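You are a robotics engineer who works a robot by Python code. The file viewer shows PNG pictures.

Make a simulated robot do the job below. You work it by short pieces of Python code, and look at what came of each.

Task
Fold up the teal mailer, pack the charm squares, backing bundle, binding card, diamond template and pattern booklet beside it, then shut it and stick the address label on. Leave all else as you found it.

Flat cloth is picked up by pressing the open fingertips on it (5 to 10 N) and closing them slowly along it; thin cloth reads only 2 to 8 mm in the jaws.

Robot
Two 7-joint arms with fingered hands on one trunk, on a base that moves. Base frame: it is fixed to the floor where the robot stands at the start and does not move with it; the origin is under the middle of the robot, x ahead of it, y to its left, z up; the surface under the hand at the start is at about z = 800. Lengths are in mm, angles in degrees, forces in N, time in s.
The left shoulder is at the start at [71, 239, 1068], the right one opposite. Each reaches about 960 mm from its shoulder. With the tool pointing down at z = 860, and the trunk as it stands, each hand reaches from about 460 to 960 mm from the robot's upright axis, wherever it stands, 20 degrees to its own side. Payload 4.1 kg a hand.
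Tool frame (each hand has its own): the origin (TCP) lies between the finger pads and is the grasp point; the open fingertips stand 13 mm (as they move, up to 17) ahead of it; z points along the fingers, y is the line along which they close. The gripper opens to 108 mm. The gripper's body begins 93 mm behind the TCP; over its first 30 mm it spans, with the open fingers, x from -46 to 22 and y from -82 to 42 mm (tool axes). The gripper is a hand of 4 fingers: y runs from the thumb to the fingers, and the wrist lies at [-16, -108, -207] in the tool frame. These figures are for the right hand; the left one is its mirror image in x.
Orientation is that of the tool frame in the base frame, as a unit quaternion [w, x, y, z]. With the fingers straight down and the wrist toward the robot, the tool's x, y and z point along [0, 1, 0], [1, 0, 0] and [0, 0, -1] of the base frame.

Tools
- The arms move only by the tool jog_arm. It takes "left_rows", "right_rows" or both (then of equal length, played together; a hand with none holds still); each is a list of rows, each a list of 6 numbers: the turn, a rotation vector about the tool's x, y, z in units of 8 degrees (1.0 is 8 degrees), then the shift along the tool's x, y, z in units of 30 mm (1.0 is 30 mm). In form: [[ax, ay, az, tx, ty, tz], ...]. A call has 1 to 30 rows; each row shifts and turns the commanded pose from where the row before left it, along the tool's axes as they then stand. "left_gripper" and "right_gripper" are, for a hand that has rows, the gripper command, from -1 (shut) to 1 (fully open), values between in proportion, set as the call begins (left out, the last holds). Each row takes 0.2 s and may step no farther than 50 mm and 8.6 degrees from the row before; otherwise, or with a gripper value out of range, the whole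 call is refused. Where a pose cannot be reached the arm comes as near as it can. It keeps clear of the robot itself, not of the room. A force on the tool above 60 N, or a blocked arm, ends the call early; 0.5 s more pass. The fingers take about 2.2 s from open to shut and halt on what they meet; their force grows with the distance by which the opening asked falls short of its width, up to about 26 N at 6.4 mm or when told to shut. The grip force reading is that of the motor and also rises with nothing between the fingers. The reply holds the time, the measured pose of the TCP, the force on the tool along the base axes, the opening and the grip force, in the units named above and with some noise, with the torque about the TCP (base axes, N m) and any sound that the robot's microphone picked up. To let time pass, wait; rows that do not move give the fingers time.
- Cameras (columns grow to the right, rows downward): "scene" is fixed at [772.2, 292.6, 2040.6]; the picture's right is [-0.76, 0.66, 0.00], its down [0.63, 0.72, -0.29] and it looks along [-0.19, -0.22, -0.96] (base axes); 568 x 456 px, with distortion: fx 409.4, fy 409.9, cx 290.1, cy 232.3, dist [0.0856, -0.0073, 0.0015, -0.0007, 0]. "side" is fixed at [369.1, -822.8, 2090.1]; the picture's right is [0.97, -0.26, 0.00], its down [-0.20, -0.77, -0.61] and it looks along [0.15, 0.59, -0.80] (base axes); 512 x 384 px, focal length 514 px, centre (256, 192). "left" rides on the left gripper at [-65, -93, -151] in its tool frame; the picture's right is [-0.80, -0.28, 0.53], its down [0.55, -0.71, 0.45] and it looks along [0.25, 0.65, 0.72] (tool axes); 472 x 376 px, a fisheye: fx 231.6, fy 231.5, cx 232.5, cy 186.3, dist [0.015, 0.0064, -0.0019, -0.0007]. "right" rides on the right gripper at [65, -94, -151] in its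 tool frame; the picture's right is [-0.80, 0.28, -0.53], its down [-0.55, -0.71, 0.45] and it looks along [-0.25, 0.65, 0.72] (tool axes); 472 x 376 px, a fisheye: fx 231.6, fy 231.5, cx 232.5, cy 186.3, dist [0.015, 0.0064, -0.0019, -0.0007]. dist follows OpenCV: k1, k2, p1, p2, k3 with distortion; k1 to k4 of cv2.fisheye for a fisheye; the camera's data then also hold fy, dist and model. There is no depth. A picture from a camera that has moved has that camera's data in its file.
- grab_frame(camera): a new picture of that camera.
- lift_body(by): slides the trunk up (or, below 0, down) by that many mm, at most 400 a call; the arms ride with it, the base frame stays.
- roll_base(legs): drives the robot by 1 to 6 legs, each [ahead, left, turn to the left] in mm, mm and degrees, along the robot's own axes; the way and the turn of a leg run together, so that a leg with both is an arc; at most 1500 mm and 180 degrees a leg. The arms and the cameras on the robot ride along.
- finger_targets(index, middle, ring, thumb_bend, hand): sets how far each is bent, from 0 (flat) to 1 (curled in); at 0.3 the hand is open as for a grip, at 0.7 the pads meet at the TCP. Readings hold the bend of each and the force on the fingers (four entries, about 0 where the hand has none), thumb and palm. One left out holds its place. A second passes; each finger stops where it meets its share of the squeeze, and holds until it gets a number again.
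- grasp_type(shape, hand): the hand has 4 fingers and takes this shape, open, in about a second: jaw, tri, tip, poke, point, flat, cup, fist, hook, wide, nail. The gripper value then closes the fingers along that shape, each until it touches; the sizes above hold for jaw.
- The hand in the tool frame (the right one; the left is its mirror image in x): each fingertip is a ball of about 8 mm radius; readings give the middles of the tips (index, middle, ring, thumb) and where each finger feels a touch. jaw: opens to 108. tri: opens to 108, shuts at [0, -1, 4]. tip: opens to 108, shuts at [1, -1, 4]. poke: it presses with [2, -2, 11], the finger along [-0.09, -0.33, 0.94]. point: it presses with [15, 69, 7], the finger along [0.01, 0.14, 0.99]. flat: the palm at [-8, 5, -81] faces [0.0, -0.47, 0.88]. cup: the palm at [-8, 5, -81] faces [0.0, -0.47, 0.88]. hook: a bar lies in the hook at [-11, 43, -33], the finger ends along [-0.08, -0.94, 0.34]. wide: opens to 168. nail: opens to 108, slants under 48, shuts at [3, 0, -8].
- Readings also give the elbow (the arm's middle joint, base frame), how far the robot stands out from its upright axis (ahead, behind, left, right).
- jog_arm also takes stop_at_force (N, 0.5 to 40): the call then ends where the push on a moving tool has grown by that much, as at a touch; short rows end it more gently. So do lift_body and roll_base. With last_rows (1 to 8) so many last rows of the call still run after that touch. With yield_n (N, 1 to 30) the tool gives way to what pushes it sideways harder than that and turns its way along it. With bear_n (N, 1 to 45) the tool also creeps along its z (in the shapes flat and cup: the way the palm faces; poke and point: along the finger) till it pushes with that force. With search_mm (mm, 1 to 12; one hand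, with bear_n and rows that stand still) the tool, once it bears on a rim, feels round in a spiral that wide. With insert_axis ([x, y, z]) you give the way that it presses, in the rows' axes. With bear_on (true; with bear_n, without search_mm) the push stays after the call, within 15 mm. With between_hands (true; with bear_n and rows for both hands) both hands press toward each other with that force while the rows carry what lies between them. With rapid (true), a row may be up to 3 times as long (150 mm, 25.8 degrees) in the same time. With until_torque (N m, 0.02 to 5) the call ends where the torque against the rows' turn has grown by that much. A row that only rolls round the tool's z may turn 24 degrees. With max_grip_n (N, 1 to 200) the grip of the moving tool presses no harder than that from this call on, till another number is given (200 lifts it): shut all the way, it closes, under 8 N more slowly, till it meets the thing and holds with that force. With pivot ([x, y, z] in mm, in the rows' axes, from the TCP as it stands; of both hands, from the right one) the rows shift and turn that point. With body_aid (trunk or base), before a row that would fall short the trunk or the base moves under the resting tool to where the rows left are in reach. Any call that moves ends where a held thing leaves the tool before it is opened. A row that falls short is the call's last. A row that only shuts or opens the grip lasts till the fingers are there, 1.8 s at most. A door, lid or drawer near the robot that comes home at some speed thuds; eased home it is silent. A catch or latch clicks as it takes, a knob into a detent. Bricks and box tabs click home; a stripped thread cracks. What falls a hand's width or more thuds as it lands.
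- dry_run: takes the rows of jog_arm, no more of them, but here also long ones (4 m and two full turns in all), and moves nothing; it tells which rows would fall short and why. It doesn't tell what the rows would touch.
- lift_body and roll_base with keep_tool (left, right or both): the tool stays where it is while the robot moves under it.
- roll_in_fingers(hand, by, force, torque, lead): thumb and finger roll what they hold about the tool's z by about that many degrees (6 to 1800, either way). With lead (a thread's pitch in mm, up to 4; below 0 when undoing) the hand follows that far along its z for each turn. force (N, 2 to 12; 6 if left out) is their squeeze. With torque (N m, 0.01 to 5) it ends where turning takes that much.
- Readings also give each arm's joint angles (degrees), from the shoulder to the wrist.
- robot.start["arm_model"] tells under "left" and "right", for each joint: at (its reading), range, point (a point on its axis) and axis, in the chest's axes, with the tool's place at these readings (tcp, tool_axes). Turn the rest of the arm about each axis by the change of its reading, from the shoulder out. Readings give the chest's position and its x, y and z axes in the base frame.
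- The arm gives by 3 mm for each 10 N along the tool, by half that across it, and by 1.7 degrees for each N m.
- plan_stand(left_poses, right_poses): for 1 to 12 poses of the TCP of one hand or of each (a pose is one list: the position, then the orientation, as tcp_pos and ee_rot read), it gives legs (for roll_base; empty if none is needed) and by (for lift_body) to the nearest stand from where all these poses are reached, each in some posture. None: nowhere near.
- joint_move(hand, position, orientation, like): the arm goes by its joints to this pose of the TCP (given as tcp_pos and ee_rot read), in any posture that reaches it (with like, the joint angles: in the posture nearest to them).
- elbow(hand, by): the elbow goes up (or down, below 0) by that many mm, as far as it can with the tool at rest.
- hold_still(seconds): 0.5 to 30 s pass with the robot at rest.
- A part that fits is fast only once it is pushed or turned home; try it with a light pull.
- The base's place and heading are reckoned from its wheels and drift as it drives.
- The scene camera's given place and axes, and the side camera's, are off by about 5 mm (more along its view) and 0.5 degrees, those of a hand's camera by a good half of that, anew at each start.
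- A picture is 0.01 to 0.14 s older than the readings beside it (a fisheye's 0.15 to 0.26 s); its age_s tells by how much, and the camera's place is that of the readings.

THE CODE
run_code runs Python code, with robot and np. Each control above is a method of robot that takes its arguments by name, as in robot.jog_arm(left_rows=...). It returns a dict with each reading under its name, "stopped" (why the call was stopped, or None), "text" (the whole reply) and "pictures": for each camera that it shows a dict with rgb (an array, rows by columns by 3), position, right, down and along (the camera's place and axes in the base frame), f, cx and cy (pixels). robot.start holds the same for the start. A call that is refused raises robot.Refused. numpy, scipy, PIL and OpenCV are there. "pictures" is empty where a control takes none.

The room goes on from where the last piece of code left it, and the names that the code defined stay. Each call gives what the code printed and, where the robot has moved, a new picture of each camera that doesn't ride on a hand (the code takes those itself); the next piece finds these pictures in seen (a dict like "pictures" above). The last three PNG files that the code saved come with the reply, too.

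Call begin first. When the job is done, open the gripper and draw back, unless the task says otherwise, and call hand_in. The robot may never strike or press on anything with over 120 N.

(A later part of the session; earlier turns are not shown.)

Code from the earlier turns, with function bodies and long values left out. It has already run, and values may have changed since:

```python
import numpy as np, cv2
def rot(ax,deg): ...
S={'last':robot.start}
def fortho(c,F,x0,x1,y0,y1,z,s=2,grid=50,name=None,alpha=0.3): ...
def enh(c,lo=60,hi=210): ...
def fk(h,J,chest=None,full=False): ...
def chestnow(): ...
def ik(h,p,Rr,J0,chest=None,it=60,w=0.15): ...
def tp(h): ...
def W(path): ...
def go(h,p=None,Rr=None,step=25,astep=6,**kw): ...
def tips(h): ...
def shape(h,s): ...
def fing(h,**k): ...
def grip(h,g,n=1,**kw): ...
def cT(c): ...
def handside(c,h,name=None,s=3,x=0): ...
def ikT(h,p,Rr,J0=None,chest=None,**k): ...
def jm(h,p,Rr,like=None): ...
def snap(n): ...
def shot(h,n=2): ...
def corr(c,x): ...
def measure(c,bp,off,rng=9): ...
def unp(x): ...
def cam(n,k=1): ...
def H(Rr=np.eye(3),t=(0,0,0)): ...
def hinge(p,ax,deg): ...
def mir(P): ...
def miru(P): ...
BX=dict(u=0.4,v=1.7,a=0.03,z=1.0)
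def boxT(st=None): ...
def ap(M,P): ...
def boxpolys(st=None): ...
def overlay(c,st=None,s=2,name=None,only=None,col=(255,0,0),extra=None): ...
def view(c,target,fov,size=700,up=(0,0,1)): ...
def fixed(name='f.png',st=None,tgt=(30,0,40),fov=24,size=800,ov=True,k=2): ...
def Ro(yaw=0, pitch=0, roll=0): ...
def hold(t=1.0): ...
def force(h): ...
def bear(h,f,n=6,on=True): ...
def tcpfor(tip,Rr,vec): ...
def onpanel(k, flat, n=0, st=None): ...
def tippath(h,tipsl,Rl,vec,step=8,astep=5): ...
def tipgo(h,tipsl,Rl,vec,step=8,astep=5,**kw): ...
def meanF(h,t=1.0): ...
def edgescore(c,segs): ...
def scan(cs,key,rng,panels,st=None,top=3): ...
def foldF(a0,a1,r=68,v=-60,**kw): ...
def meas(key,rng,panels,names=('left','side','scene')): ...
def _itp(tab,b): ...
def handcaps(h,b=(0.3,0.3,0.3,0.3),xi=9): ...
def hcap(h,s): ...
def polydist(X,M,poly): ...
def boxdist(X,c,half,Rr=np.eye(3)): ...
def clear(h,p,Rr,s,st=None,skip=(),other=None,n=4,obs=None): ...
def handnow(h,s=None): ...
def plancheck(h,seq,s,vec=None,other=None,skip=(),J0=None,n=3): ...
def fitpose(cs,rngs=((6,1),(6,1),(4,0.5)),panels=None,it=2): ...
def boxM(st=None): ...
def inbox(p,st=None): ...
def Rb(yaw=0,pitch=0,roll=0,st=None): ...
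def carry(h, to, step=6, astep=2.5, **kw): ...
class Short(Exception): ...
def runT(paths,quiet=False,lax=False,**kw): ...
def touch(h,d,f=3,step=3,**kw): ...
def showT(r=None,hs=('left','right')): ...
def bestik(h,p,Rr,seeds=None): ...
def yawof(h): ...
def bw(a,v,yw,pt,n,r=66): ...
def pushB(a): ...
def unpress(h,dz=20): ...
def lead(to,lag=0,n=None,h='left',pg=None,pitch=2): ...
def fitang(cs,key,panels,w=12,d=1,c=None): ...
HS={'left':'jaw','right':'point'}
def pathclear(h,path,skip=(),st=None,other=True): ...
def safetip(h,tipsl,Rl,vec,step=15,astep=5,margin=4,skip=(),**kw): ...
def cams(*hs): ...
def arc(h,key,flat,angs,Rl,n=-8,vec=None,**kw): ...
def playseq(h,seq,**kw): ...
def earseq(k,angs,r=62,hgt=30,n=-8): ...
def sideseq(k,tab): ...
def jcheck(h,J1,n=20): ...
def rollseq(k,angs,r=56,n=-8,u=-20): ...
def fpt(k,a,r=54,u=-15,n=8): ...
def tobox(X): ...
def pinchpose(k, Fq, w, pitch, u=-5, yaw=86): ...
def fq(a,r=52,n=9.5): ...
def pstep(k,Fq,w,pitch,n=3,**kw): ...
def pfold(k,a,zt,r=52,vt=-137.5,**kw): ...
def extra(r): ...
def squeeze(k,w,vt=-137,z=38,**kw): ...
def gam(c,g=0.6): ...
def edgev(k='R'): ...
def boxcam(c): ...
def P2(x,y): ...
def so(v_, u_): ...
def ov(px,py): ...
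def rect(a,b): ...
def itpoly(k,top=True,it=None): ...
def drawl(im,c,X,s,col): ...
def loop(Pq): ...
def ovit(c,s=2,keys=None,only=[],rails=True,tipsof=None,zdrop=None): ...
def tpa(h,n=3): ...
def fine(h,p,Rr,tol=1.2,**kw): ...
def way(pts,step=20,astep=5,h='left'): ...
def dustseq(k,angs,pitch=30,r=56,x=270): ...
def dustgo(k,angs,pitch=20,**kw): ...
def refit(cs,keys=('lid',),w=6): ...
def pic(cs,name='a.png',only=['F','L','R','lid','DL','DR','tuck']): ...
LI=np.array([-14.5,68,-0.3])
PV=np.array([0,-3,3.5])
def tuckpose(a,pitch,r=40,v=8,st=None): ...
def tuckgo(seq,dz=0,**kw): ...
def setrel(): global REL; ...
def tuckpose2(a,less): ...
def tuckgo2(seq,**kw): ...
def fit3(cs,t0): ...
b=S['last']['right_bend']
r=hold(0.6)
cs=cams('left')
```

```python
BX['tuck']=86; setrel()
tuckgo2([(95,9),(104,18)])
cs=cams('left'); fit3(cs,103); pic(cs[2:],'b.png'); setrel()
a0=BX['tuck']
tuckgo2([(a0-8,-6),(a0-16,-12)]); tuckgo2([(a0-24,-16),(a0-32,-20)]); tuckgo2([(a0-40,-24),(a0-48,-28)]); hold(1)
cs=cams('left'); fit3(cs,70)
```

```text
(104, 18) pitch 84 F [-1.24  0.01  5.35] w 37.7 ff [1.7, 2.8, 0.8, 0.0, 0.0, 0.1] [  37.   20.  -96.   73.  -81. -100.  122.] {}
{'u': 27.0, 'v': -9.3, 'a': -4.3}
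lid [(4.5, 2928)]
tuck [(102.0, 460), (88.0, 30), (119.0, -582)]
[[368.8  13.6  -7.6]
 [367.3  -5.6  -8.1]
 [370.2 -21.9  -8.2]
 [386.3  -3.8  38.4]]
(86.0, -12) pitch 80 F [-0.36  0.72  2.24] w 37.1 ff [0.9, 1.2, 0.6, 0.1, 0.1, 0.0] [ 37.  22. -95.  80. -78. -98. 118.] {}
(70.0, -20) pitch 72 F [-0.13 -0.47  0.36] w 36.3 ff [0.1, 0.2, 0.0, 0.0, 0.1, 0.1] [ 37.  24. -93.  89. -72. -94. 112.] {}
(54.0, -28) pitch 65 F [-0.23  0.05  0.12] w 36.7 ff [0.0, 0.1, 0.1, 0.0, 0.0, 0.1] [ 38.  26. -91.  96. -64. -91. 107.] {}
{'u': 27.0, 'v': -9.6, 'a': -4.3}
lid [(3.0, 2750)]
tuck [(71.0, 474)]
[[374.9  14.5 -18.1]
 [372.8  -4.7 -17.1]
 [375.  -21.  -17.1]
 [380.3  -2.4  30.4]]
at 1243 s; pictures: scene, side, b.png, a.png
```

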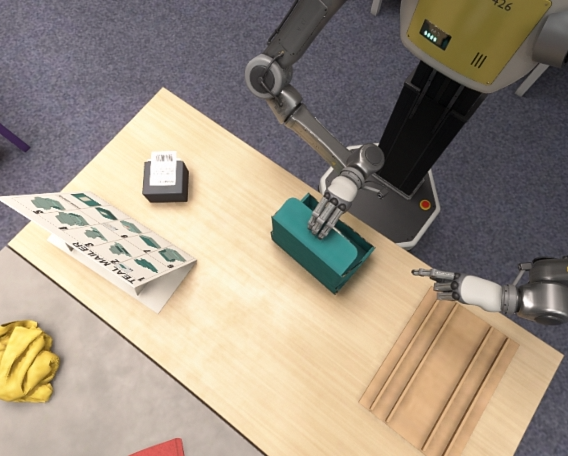

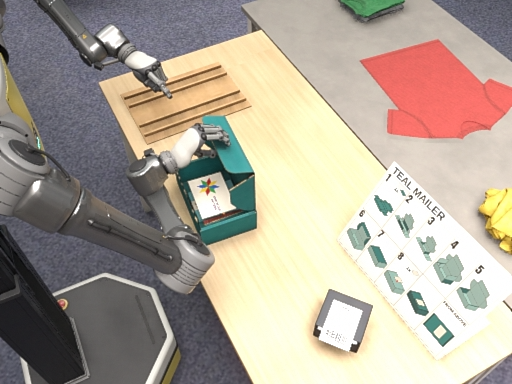

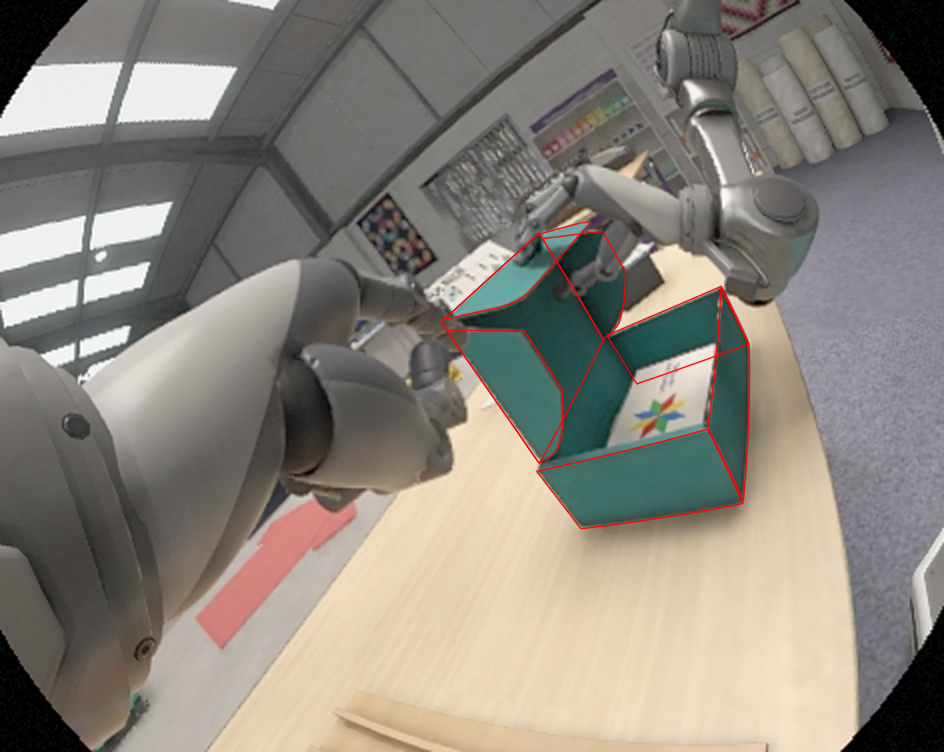

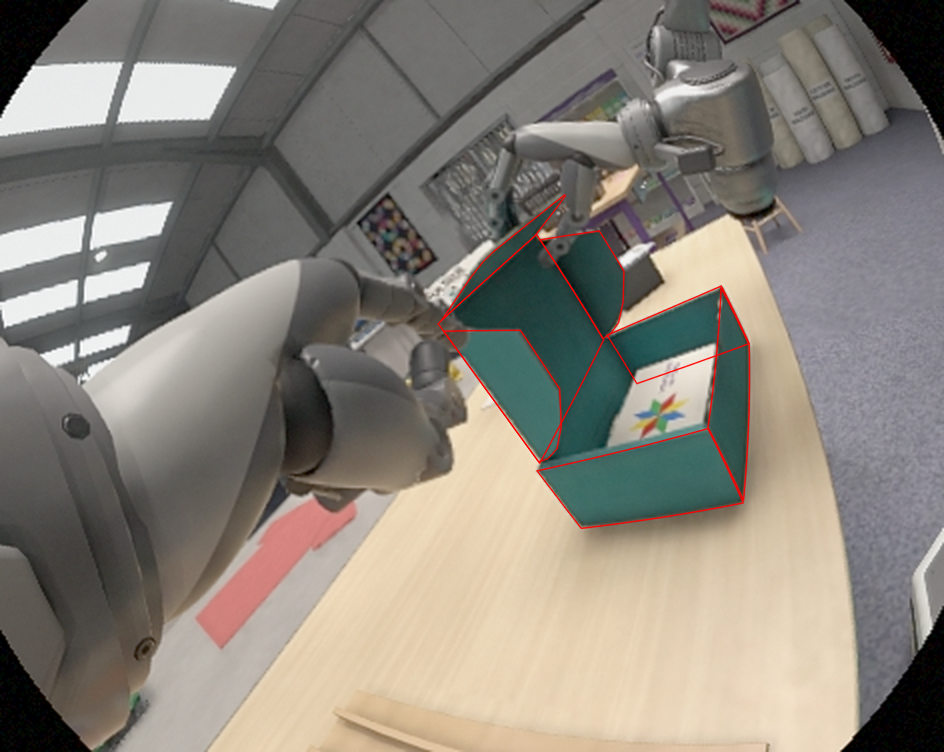

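```python
HS['right']=(0.7,0.7,0.7,0.5)
p,Rr=tp('right'); d=boxT()['tuck'][:3,0]; print(d)
path=way([(p+d*60,Rr),(inbox([-110,-150,270]),Rb(35,45))],h='right'); print(pathclear('right',path))
runT({'right':path}); shape('right','jaw'); grip('right',0.05,2); HS['right']=(0.49,0.49,0.49,0.49)
def lidseq(angs,v=15):
    out=[]
    for a in angs:
        x=np.interp(a,[0,60],[316,296]); yaw=np.interp(a,[0,30,60],[-100,-92,-85]); roll=np.interp(a,[0,40],[0,0])
        out.append((onpanel('lid',(x,v),-10,{'lid':a}),Rb(yaw,10,roll),{'lid':a}))
    return out
plancheck('left',lidseq([-3,3,15,30,45,60]),'point',LI,skip=[('idx3','lid')],J0=[32,46,-33,81,109,-68,-77])
print(S['last']['left_joint angles'])
```

```text
[-0.95103236  0.07150848  0.3007058 ]
(8, 'th2', 'tuck', 0, 14)
t 1247.1 
  right p [ -95.  -153.   268.1] F [0.4 0.5 0.2] w 36.7 ff [0.0, 0.1, 0.0, 0.0, 0.1, 0.1] J [  39   68 -109  127  -76  -65  126]
[136  -3 233] [(0, 'idx2', 'lid'), (0, 'idx2', 'tuck'), (30, 'th2', 'DL')] [ 52  29 -44  71  98 -75 -69] 0.0 40
[120  -2 233] [(1, 'idx2', 'lid'), (2, 'idx2', 'tuck'), (30, 'th2', 'DL')] [ 50  31 -44  77  97 -73 -65] 0.0 42
[ 90   1 227] [(3, 'idx2', 'lid'), (5, 'idx2', 'tuck'), (26, 'th2', 'DL')] [ 45  35 -46  88  95 -68 -58] 0.0 47
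[ 57   3 212] [(6, 'idx2', 'lid'), (11, 'idx2', 'tuck'), (24, 'th2', 'DL')] [ 40  39 -48  98  90 -62 -50] 0.0 46
[ 30   5 189] [(8, 'idx2', 'lid'), (18, 'idx2', 'tuck'), (25, 'th2', 'DL')] [ 35  42 -50 104  85 -56 -45] 0.0 40
[ 10   7 161] [(9, 'idx2', 'lid'), (23, 'th2', 'tuck'), (26, 'th2', 'DL')] [ 31  42 -52 107  79 -51 -41] 0.0 37
[38.6, 82.2, -94.3, 111.2, 41.2, 33.3, 10.6]
at 1249 s; pictures: scene, side
```

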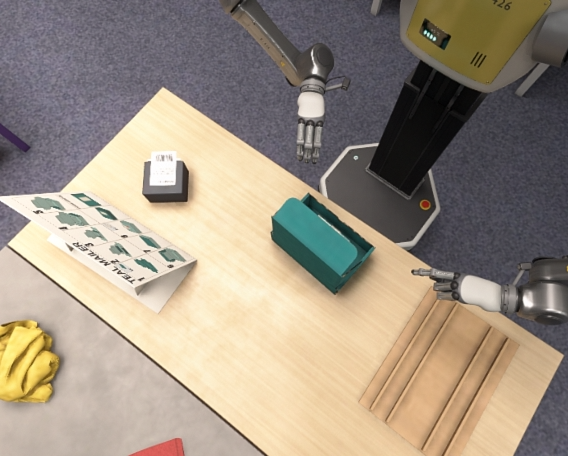

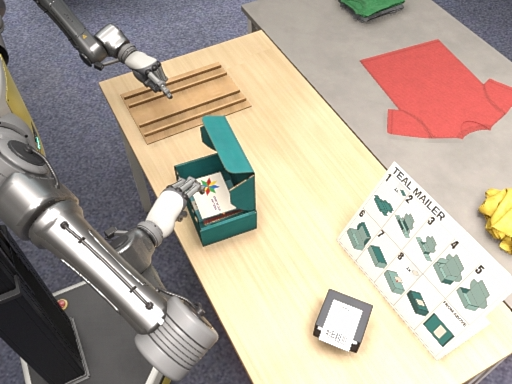

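```python
def lidseq(angs,v=15):
    out=[]
    for a in angs:
        x=np.interp(a,[0,60],[316,296]); yaw=np.interp(a,[0,30,60],[-97,-92,-85]); roll=np.interp(a,[0,30],[-10,0])
        out.append((onpanel('lid',(x,v),-10,{'lid':a}),Rb(yaw,10,roll),{'lid':a}))
    return out
Rr=Rb(-90,10); p=tcpfor(inbox([70,280,300]),Rr,LI)
J1,e,m=ikT('left',p,Rr,[45,35,-46,88,95,-68,-58]); print(J1.round(),round(e,1),m,jcheck('left',J1))
path=way([(inbox([-160,-120,170]),Rb(25,35))],h='right'); print(pathclear('right',path))
runT({'right':path})
```

```text
tcp range [-10. 285. 199.] [188. 390. 288.]
[ 41.  55. -29.  79. 110. -84. -74.] 0.0 30.50173646533071 (121, 'idx3', 'DL', 1, 20)
(99, 'ring3', 'tuck', 0, 6)
t 1251.2 
  right p [-139.2 -117.1  168.2] F [ 0.5 -0.   0.8] w 56.2 ff [0.0, 0.1, 0.0, 0.1, 0.1, 0.1] J [  28   51 -110  120  -65  -77  114]
at 1251 s; pictures: scene, side
```

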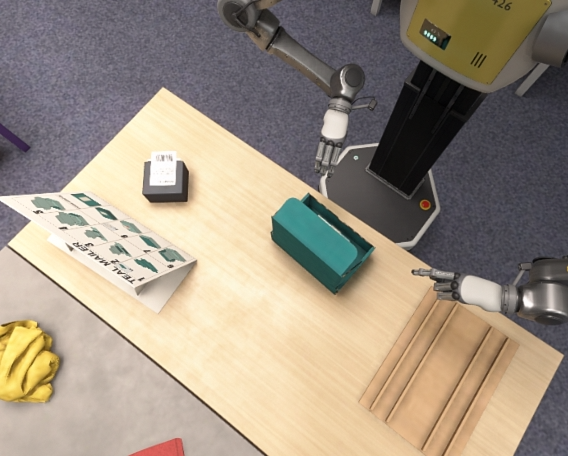

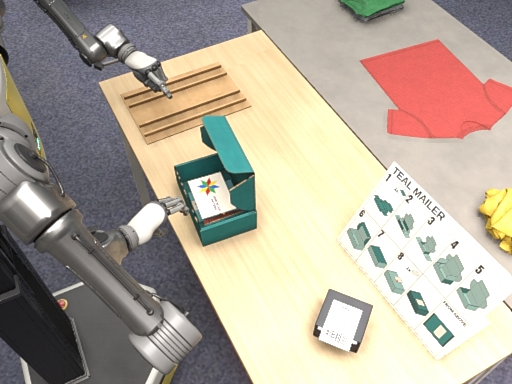

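```python
p0,R0=tp('left'); go('left',p0+[10,60,40],R0,quiet=True)
print(jcheck('left',J1)); jm('left',p,Rr,J1)
s0=lidseq([-4])[0]
safetip('left',[inbox([130,130,280]),inbox([122,20,245]),s0[0]],[Rb(-95,10,-5),s0[1],s0[1]],LI)
showT()
cs=cams('left','right'); refit(cs,w=4); fitang(cs,'DL',['DL'],8,1); fitang(cs,'DR',['DR'],8,1); fitang(cs,'tuck',['tuck'],8,1); pic(cs[2:])
```

```text
tcp range [ -2. 331. 237.] [213. 436. 288.]
(163, 'idx3', 'lid', 19, 20)
t 1255.9 
  left p [136.6 329.9 288.3] F [ 0.3 -1.1  0.5] w 103.5 ff [0.1, 0.0, 0.0, 0.0, 0.0, 0.0] J [ 40  56 -29  81 110 -84 -73]
clear (19, 'idx3', 'lid', 30, 31)
t 1260.5 
  left p [167.1  60.3 219.5] F [-0.2  0.4 -0.3] w 103.5 ff [0.0, 0.1, 0.0, 0.1, 0.0, 0.1] J [ 55  25 -42  62  99 -83 -66]
  right p [-139.5 -117.3  168.1] F [-0.5  0.4 -0.1] w 56.2 ff [0.0, 0.0, 0.1, 0.1, 0.0, 0.0] J [  28   51 -110  121  -65  -78  113]
{'u': 25.5, 'v': -10.1, 'a': -4.8}
lid [(2.5, 3048)]
DL [(81.0, 187), (93.0, -182)]
DR [(87.0, 197)]
tuck [(71.0, 460)]
at 1260 s; pictures: scene, side, a.png
```

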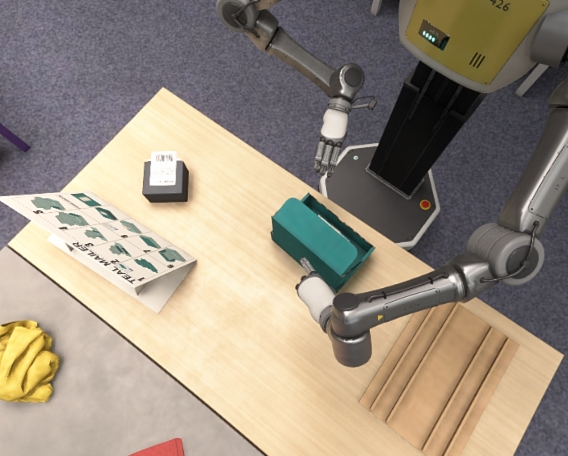

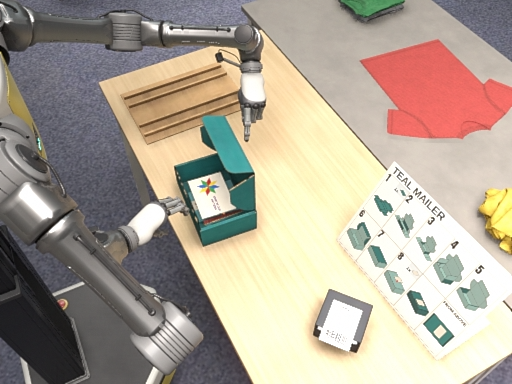

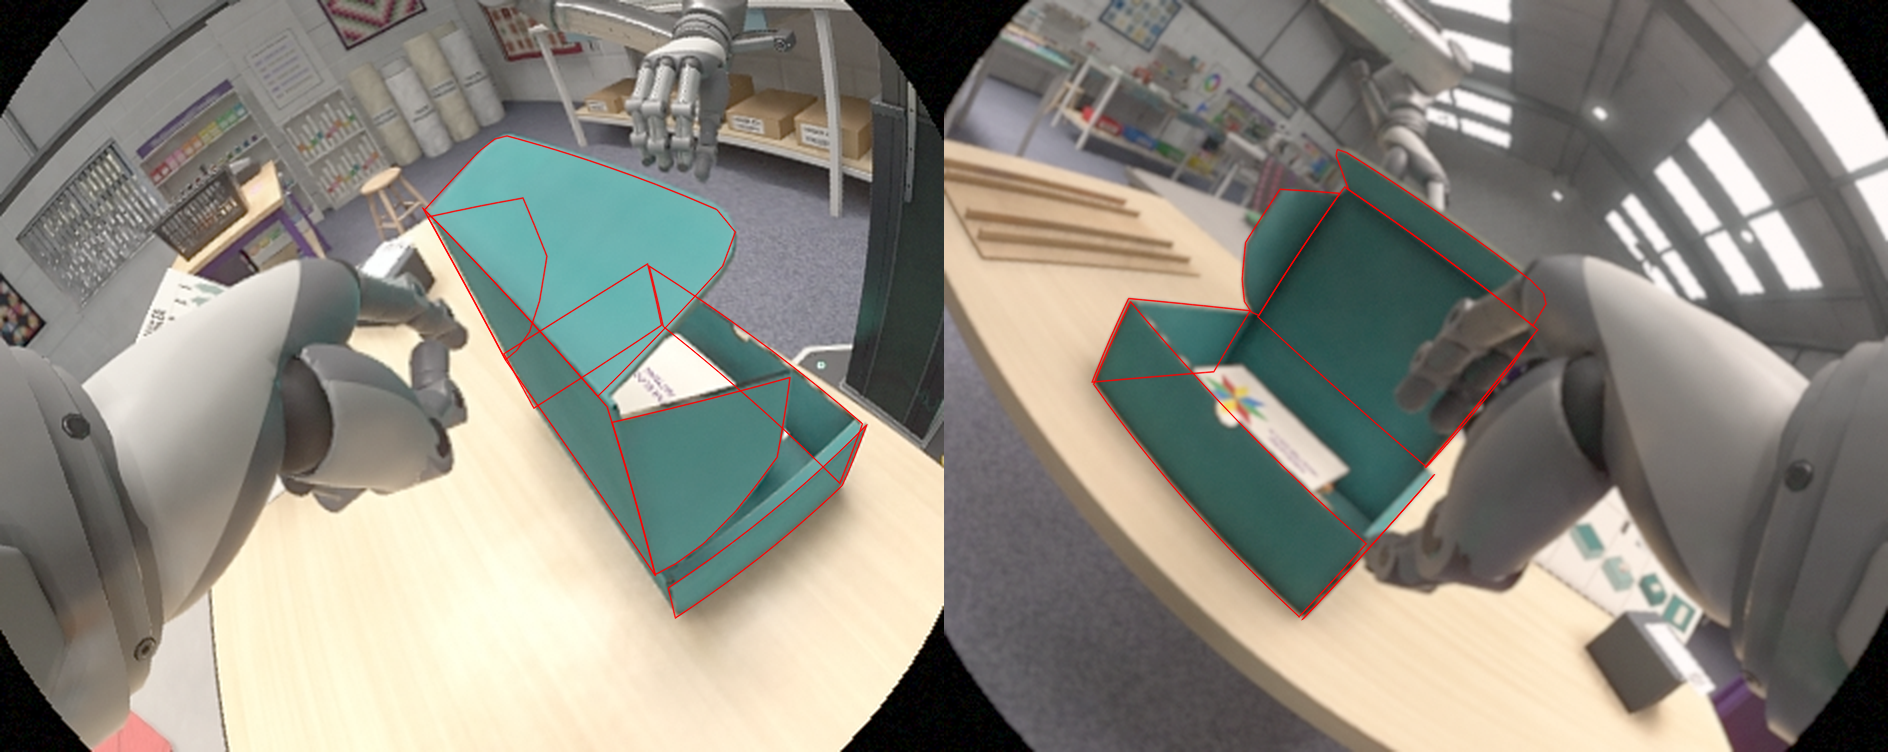

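```python
def lidgo(angs,**kw):
    r=playseq('left',lidseq(angs),step=4,**kw); F=meanF('left',0.6)
    print(angs[-1],'F',F,'ff',S['last']['left_finger forces'],np.round(S['last']['left_joint angles']),extra(r))
def fitall(cs,lid,w=6):
    BX['lid']=lid
    fitpose(cs,((w,w/4),(w,w/4),(4,1)),panels=['base','F','B','L','R'],it=2); fitang(cs,'lid',['lid','tuck'],10,0.5); fitang(cs,'tuck',['tuck'],8,1); fitang(cs,'DL',['DL'],10,1); fitang(cs,'DR',['DR'],10,1)
lidgo([2,8,14]); lidgo([18,22]); lidgo([26,30])
cs=cams('left','right'); fitall(cs,28); pic(cs[2:],only=['F','lid','tuck'])
```

```text
14 F [ 0.71 -0.3   0.25] ff [1.2, 0.0, 0.0, 0.1, 0.0, 0.0] [ 46.  32. -43.  84.  96. -74. -56.] {}
22 F [ 1.07 -0.54  0.47] ff [1.3, 0.0, 0.0, 0.0, 0.0, 0.1] [ 41.  35. -43.  93.  91. -70. -52.] {}
30 F [1.41 0.06 0.97] ff [1.8, 0.1, 0.0, 0.1, 0.1, 0.1] [ 37.  37. -43.  99.  88. -66. -50.] {}
{'u': 17.2, 'v': -8.6, 'a': -2.8}
lid [(26.5, 1833), (18.0, 343)]
tuck [(66.0, 722)]
DL [(84.0, 212), (91.0, 27), (72.0, -93)]
DR [(86.0, 142)]
at 1269 s; pictures: scene, side, a.png
```

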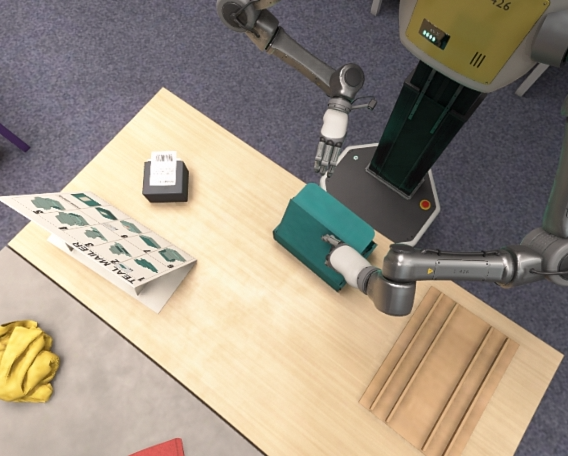

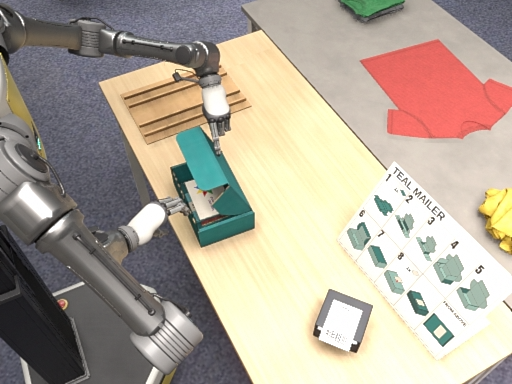

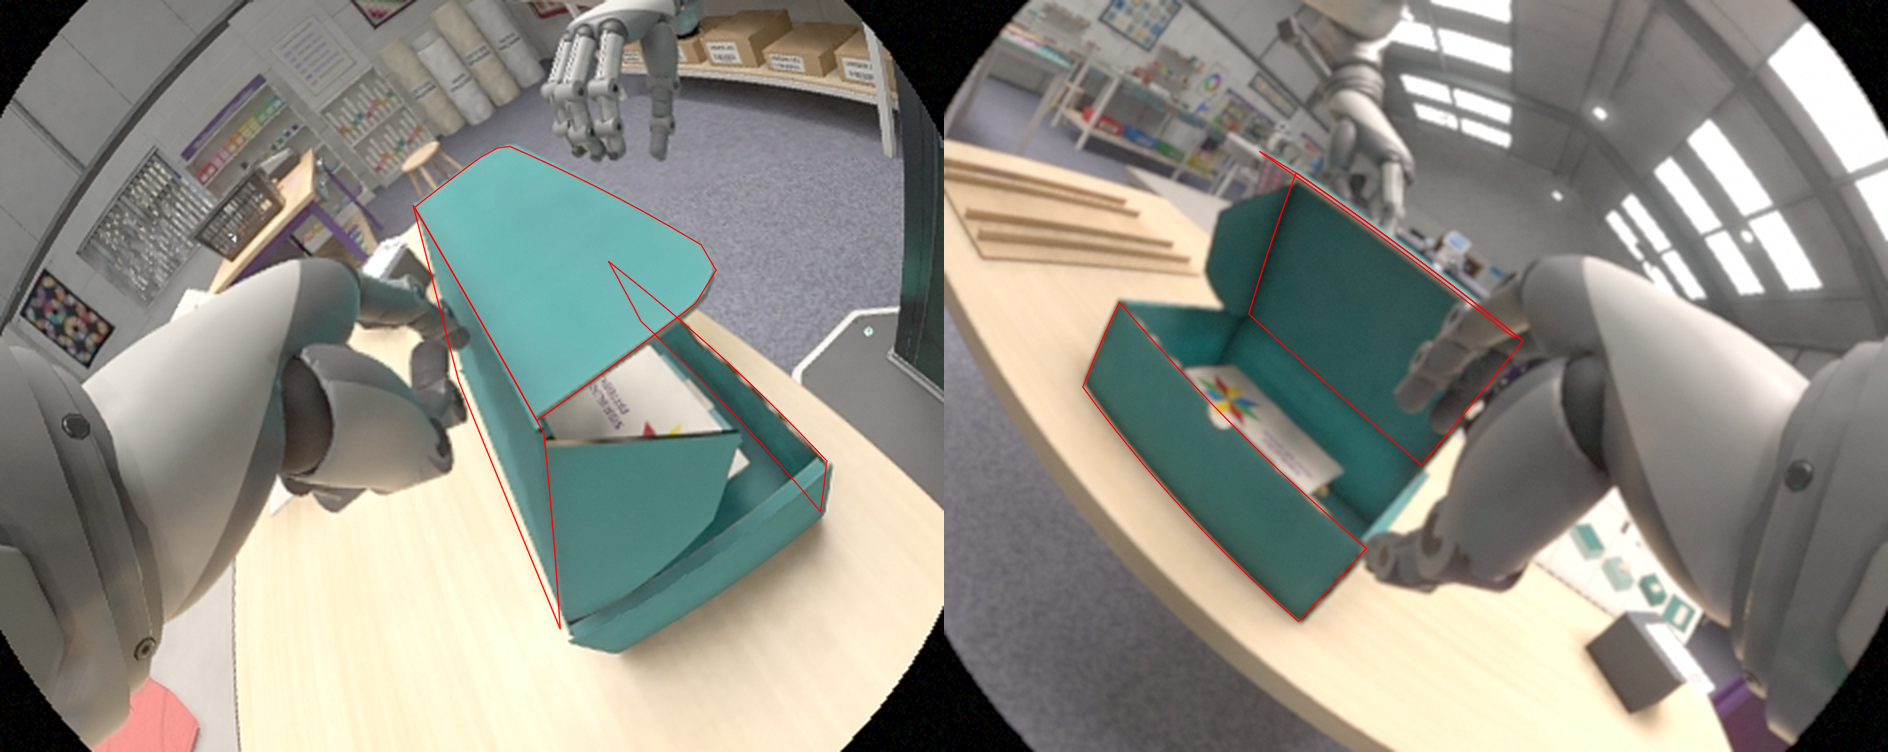

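```python
BX.update(u=19,v=-9,a=-3.5)
lidgo([32,36,40]); lidgo([44,47])
cs=cams('left','right'); BX['tuck']=70; fitall(cs,46); pic(cs[2:],only=['F','lid','tuck']); fixed('b.png',tgt=(20,-10,100),fov=20,ov=False)
```

```text
40 F [ 1.42 -0.21  2.18] ff [2.1, 0.0, 0.0, 0.0, 0.1, 0.0] [ 32.  39. -44. 106.  81. -62. -44.] {}
47 F [1.15 0.73 1.89] ff [2.1, 0.1, 0.0, 0.0, 0.0, 0.1] [ 30.  39. -44. 108.  79. -61. -42.] {}
{'u': 8.5, 'v': -8.2, 'a': -2.0}
lid [(41.0, 1491), (56.0, -273)]
tuck [(68.0, 181), (63.0, 174)]
DL [(85.0, 136), (92.0, -101)]
DR [(77.0, 191), (88.0, 12)]
at 1274 s; pictures: scene, side, a.png, b.png
```

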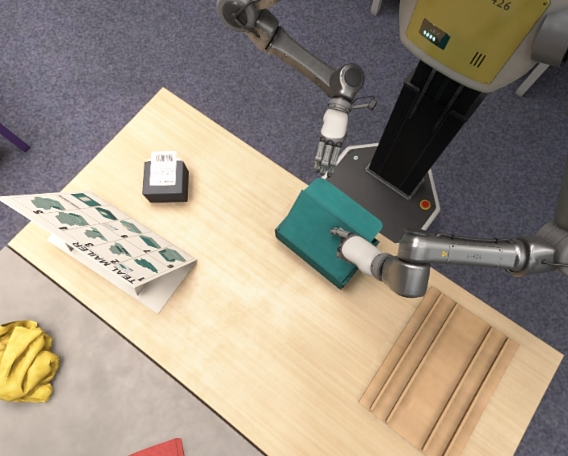

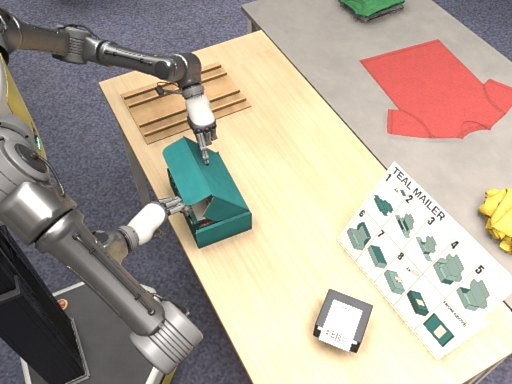

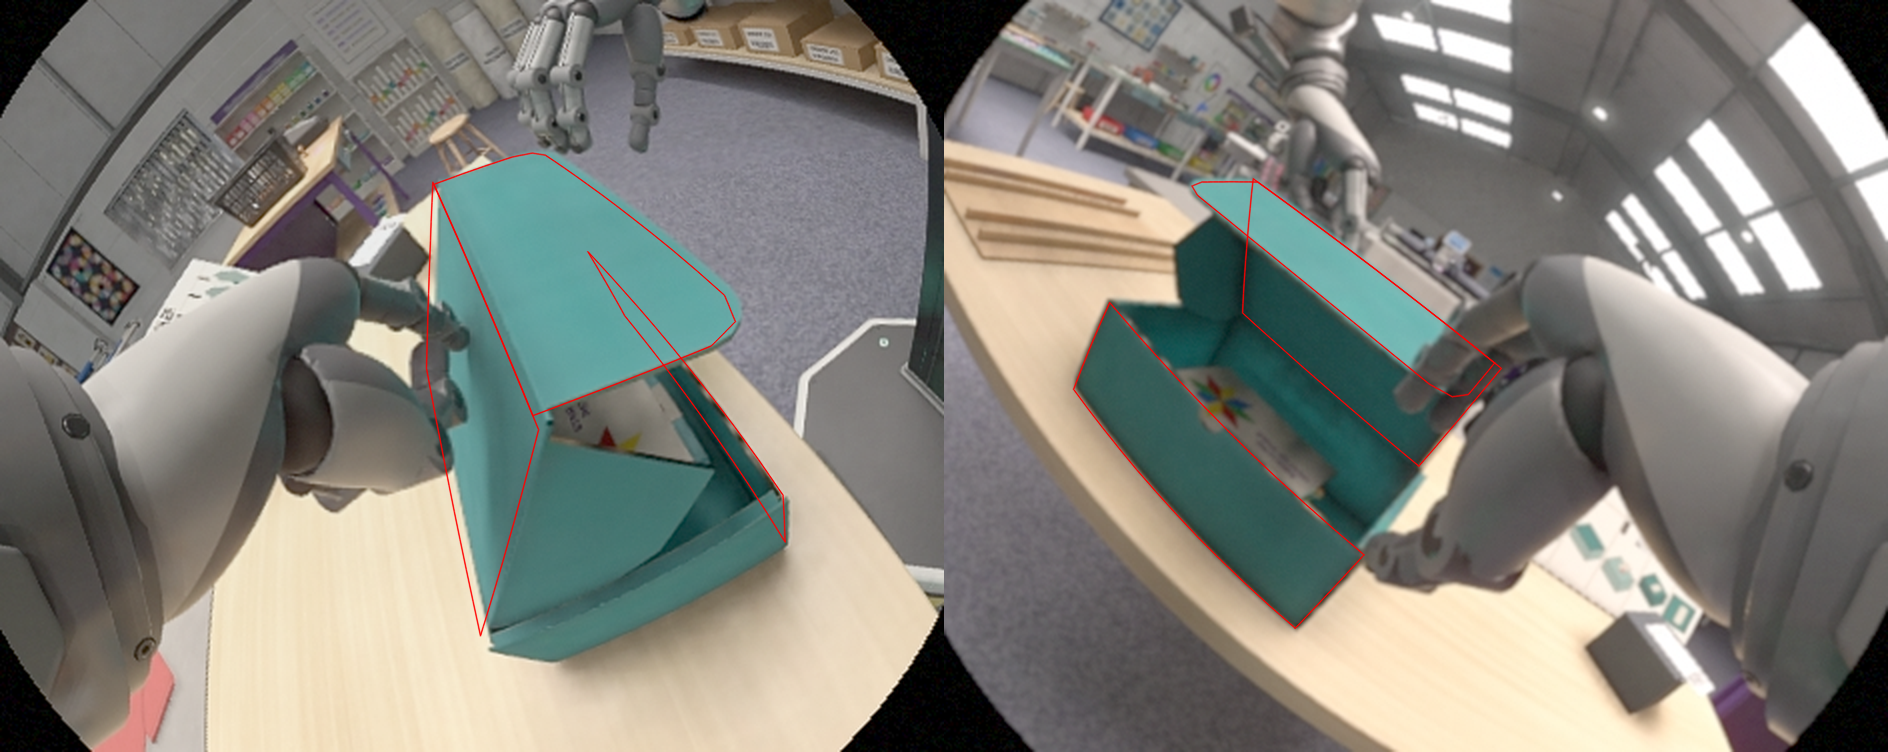

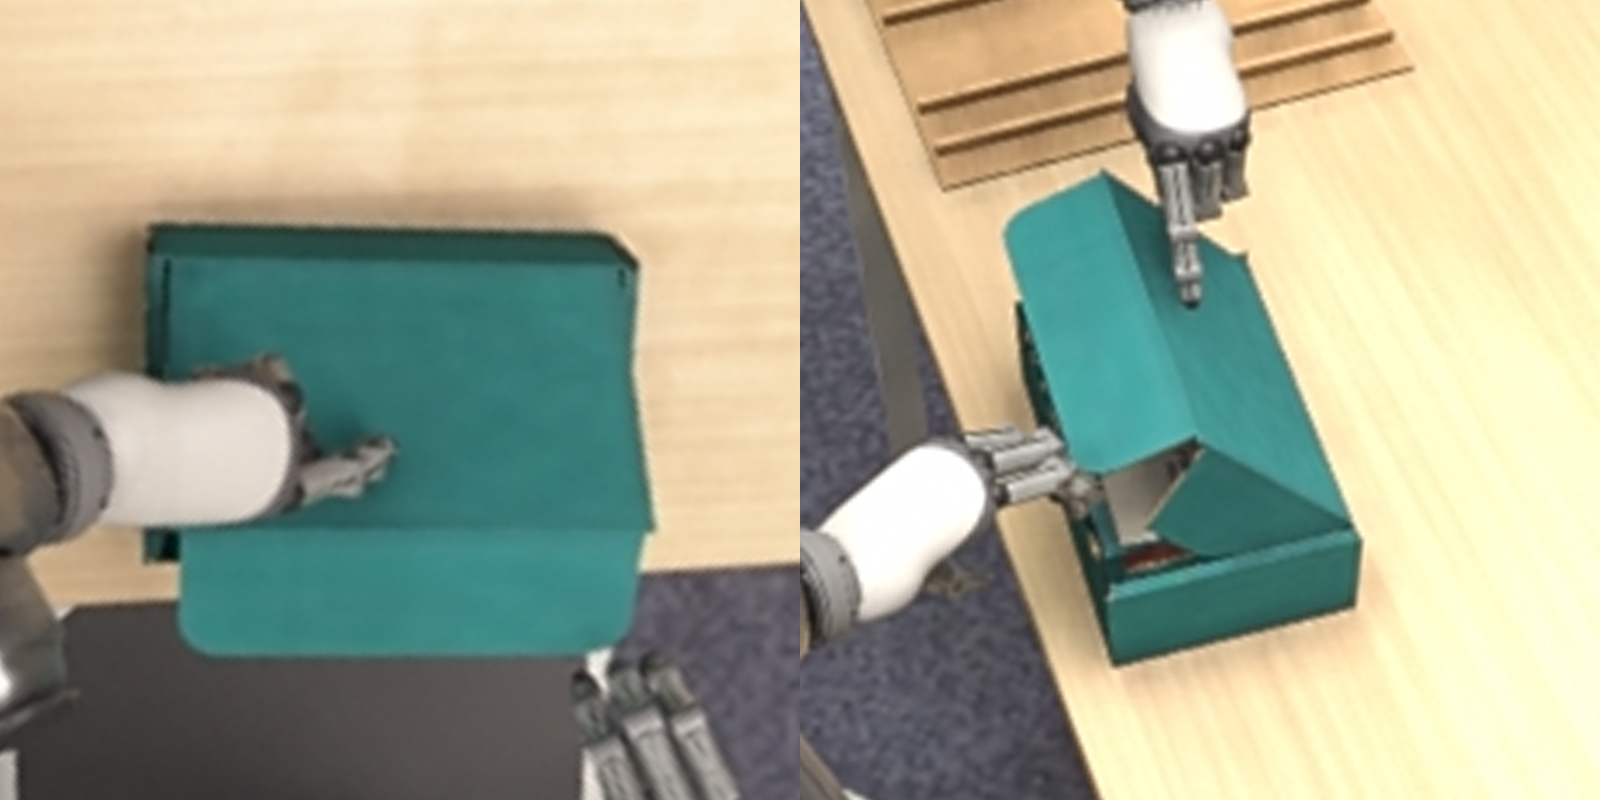

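```python
go('right',inbox([-150,-90,240]),Rb(15,25),quiet=True)
def fitall(cs,tot,w=6,t0=None):
    BX['lid']=tot-(BX['B']-90)
    if t0: BX['tuck']=t0
    for i in range(2):
        fitpose(cs,((w,w/4),(w,w/4),(3,1)),panels=['base','F','L','R'],it=2)
        b0=BX['B']; l0=BX['lid']; best=None
        for b in np.arange(86,96.1,1):
            s=scan(cs,'lid',l0-(b-b0)+np.arange(-6,6.1,1),['B','lid'],st={'B':b}) 
            Pq=boxpolys({'B':b,'lid':s[0][0]}); segs=[(Pq[k][j],Pq[k][(j+1)%len(Pq[k])]) for k in ('B','lid','DL','DR') for j in range(len(Pq[k]))]
            sc_=sum(edgescore(c,segs) for c in cs)
            if best is None or sc_>best[0]: best=(sc_,b,s[0][0])
        BX['B'],BX['lid']=best[1:]; w=3
    fitang(cs,'tuck',['tuck'],12,1); print('B',BX['B'],'lid',BX['lid'],'total',BX['B']-90+BX['lid'])
BX.update(DL=88,DR=88,tuck=70)
cs=cams('left','right'); fitall(cs,41)
t=BX['lid']; lidgo([t+3,t+7,t+11]); lidgo([t+14,57-(BX['B']-90)])
cs=cams('left','right'); fitall(cs,57); pic(cs[2:],only=['F','B','lid','tuck','DL','DR'])
```

```text
{'u': 7.8, 'v': -8.2, 'a': -2.5}
{'u': 7.4, 'v': -8.2, 'a': -2.5}
tuck [(68.0, 871)]
B 91.0 lid 38.0 total 39.0
49.0 F [0.67 0.02 1.47] ff [1.3, 0.0, 0.1, 0.1, 0.1, 0.1] [ 26.  40. -45. 112.  76. -59. -40.] {}
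56.0 F [0.58 0.15 0.76] ff [1.4, 0.0, 0.0, 0.0, 0.0, 0.0] [ 24.  40. -46. 112.  72. -57. -38.] {}
{'u': -1.6, 'v': -6.0, 'a': -0.5}
{'u': -1.6, 'v': -6.0, 'a': -0.5}
tuck [(69.0, 622)]
B 91.0 lid 53.0 total 54.0
at 1281 s; pictures: scene, side, a.png
```

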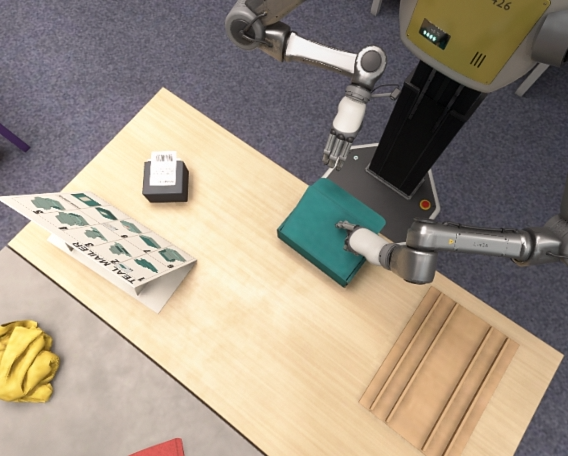

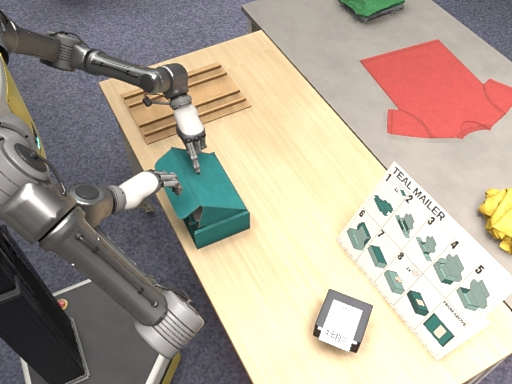

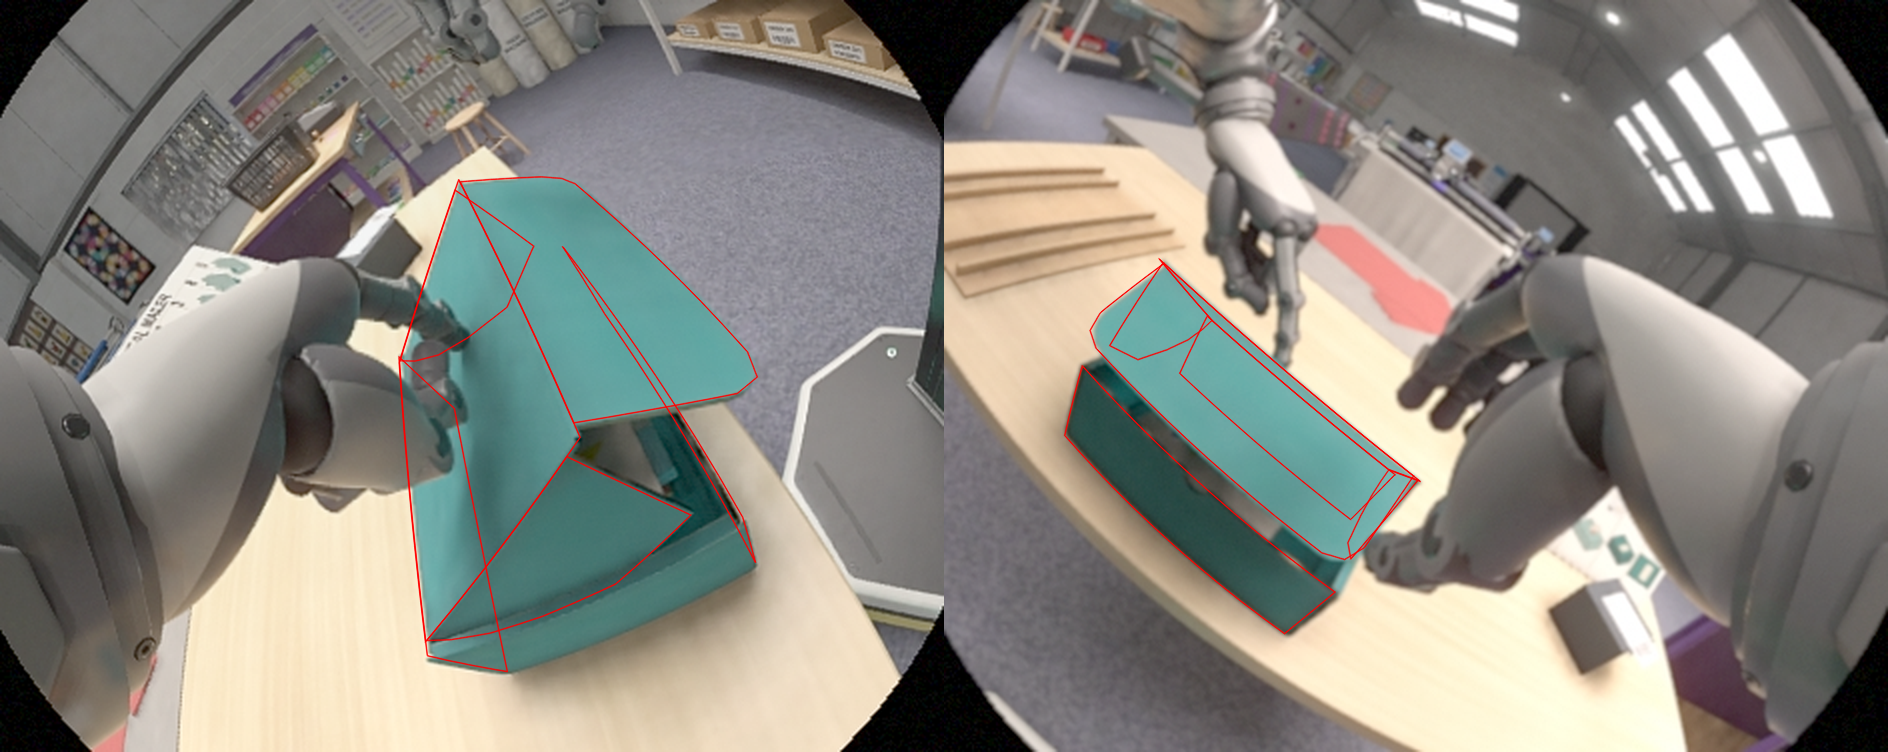

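```python
ft=np.array(S['last']['right_fingertips']); print(ft)
FV=(ft[0]+ft[1])/2; TV=ft[3]
from scipy.optimize import brentq
def corner(tot,tk,xf=300,v=-22,gap=0):
    st={'lid':tot-(BX['B']-90),'tuck':tk}; M=boxT(st)['tuck']; f=onpanel('lid',(xf,v),-10.5,st)
    def g(pt):
        Rr=Rb(0,pt); th=f+Rr@(TV-FV); return ((th-M[:3,3])@M[:3,:3])[2]+10+gap
    pt=brentq(g,-30,70); Rr=Rb(0,pt); th=f+Rr@(TV-FV)
    return f-Rr@FV,Rr,pt,((th-M[:3,3])@M[:3,:3])[0]-331,st
J=S['last']['right_joint angles']; oth=handnow('left','point')
for tot,tk in ((54,62),(54,69),(56,80),(58,92),(60,104),(62,107),(65,106),(68,105)):
    p,Rr,pt,r_,st=corner(tot,tk); J,e,m=ikT('right',p,Rr,J)
    tip=tobox(onpanel('tuck',(406,0),0,st))
    print(tot,tk,'pitch',round(pt,1),'r',round(r_,1),'tip',tip.round(),J.round(),clear('right',p,Rr,HS['right'],st,skip=[('idx3','lid'),('mid3','lid'),('ring3','lid'),('th3','tuck')],other=oth,n=3))
```

```text
[[  8.1  36.7   3.6]
 [ -9.8  36.2   3.6]
 [-27.3  37.1  -0.6]
 [ -3.2 -37.2   2.4]]
54 62 pitch 0.8 r 42.3 tip [-117.   -0.  149.] [ 10.  13. -59. 120. -19. -95.  59.] [(9, 'idx2', 'lid'), (9, 'idx3', 'other'), (14, 'th2', 'tuck')]
54 69 pitch 5.4 r 43.8 tip [-112.    0.  141.] [  0.   7. -54. 118. -30. -86.  50.] [(9, 'idx2', 'lid'), (9, 'idx3', 'other'), (14, 'th2', 'tuck')]
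56 80 pitch 15.2 r 46.9 tip [-105.   -0.  123.] [ -5.   9. -56. 114. -42. -74.  56.] [(8, 'idx2', 'lid'), (10, 'idx3', 'other'), (13, 'th2', 'tuck')]
58 92 pitch 26.8 r 51.5 tip [-93.  -0. 107.] [ -8.  12. -58. 108. -58. -62.  70.] [(6, 'idx2', 'lid'), (11, 'idx3', 'other'), (13, 'th2', 'tuck')]
60 104 pitch 39.6 r 57.4 tip [-79.  -0.  95.] [ -7.  16. -60.  99. -77. -58.  91.] [(4, 'idx2', 'lid'), (10, 'idx2', 'tuck'), (13, 'idx3', 'other')]
62 107 pitch 44.5 r 59.0 tip [-76.  -0.  89.] [ -5.  17. -62.  95. -84. -60. 100.] [(4, 'idx2', 'lid'), (9, 'idx2', 'tuck'), (13, 'th3', 'F')]
65 106 pitch 46.5 r 58.5 tip [-77.  -0.  81.] [ -4.  18. -64.  92. -87. -62. 104.] [(4, 'idx2', 'lid'), (5, 'th3', 'F'), (9, 'idx2', 'tuck')]
68 105 pitch 48.5 r 57.9 tip [-78.  -0.  73.] [ -3.  18. -65.  90. -89. -64. 108.] [(-3, 'th3', 'F'), (4, 'idx2', 'lid'), (10, 'idx2', 'tuck')]
at 1281 s; pictures: none, as the robot has not moved
```

```python
p,Rr,pt,r_,st=corner(54,63,v=-26)
path=way([(p+[-10,-15,55],Rr),(p+[0,0,8],Rr)],10,4,h='right'); print(pathclear('right',path))
runT({'right':path},quiet=True)
p,Rr,pt,r_,st=corner(55.5,66,v=-26); go('right',p,Rr,step=2,quiet=True); print(meanF('right',0.6),S['last']['right_finger forces'],S['last']['left_finger forces'])
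BX['lid']=st['lid']
t0=tips('left')[0]
tl=[t0+[8,5,25],inbox([115,0,150]),inbox([104,-18,60])]; Rl=[Rb(-88,10),Rb(-92,10,-3),Rb(-95,10,-8)]
w=pathclear('left',tippath('left',tl,Rl,LI,10,4)[2:]); print(w)
plancheck('left',[(a,b,None) for a,b in zip(tl,Rl)],'point',LI,other=handnow('right',HS['right']))
```

```text
(7, 'mid3', 'lid', 15, 16)
[-0.14  0.45  0.92] [0.0, 0.1, 0.1, 0.0, 1.1, 0.0] [0.0, 0.0, 0.0, 0.0, 0.0, 0.0]
(12, 'idx3', 'B', 23, 24)
[ -4  13 187] [(21, 'idx3', 'other'), (27, 'idx3', 'lid'), (41, 'idx3', 'tuck')] [ 29  44 -49 113  76 -54 -36] 0.0 31
[113  -7 150] [(62, 'idx3', 'lid'), (63, 'idx3', 'B'), (92, 'th2', 'DL')] [ 42  29 -46  76  91 -64 -60] 0.0 51
[102 -25  60] [(12, 'idx3', 'B'), (16, 'idx2', 'lid'), (22, 'idx3', 'stack')] [ 45  14 -41  46  90 -70 -79] 0.0 37
at 1287 s; pictures: scene, side
```

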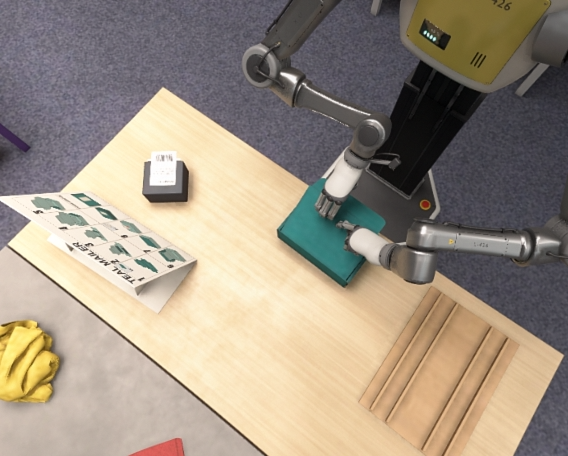

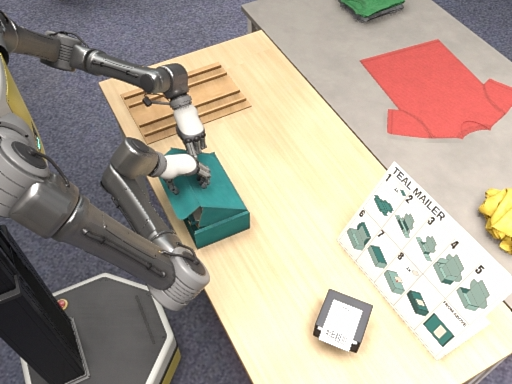

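```python
tipgo('left',tl,Rl,LI,12,4,quiet=True)
p,Rr=tp('left'); d=rot('z',BX['a'])@np.array([-8.,0,0]); go('left',p+d,Rr,step=3,quiet=True); print(tobox(tips('left')[0]),meanF('left',0.6))
cs=cams('left','right'); fitall(cs,56,w=4,t0=70); pic(cs[2:],only=['F','B','lid','tuck','DL','DR'])
for k in ('lid','tuck'):
    M=boxT()[k]; print(k,((tips('right')-M[:3,3])@M[:3,:3]).round(1))
print(tobox(tips('left')[0]))
```

```text
[ 93.98911875 -19.26642077  58.19135297] [-0.13 -0.13 -0.28]
{'u': -1.1, 'v': -5.5, 'a': -1.0}
{'u': -0.8, 'v': -5.5, 'a': -1.0}
tuck [(67.0, 448)]
B 90.0 lid 55.0 total 55.0
lid [[300.7 -19.4 -10.4]
 [301.  -37.3 -10.3]
 [302.9 -54.7 -14.2]
 [357.3 -32.   36.1]]
tuck [[309.6 -19.4  23.8]
 [309.8 -37.3  23.6]
 [306.9 -54.7  20.3]
 [374.5 -32.  -10.1]]
[ 93.90160747 -18.24566384  60.59135297]
at 1293 s; pictures: scene, side, a.png
```

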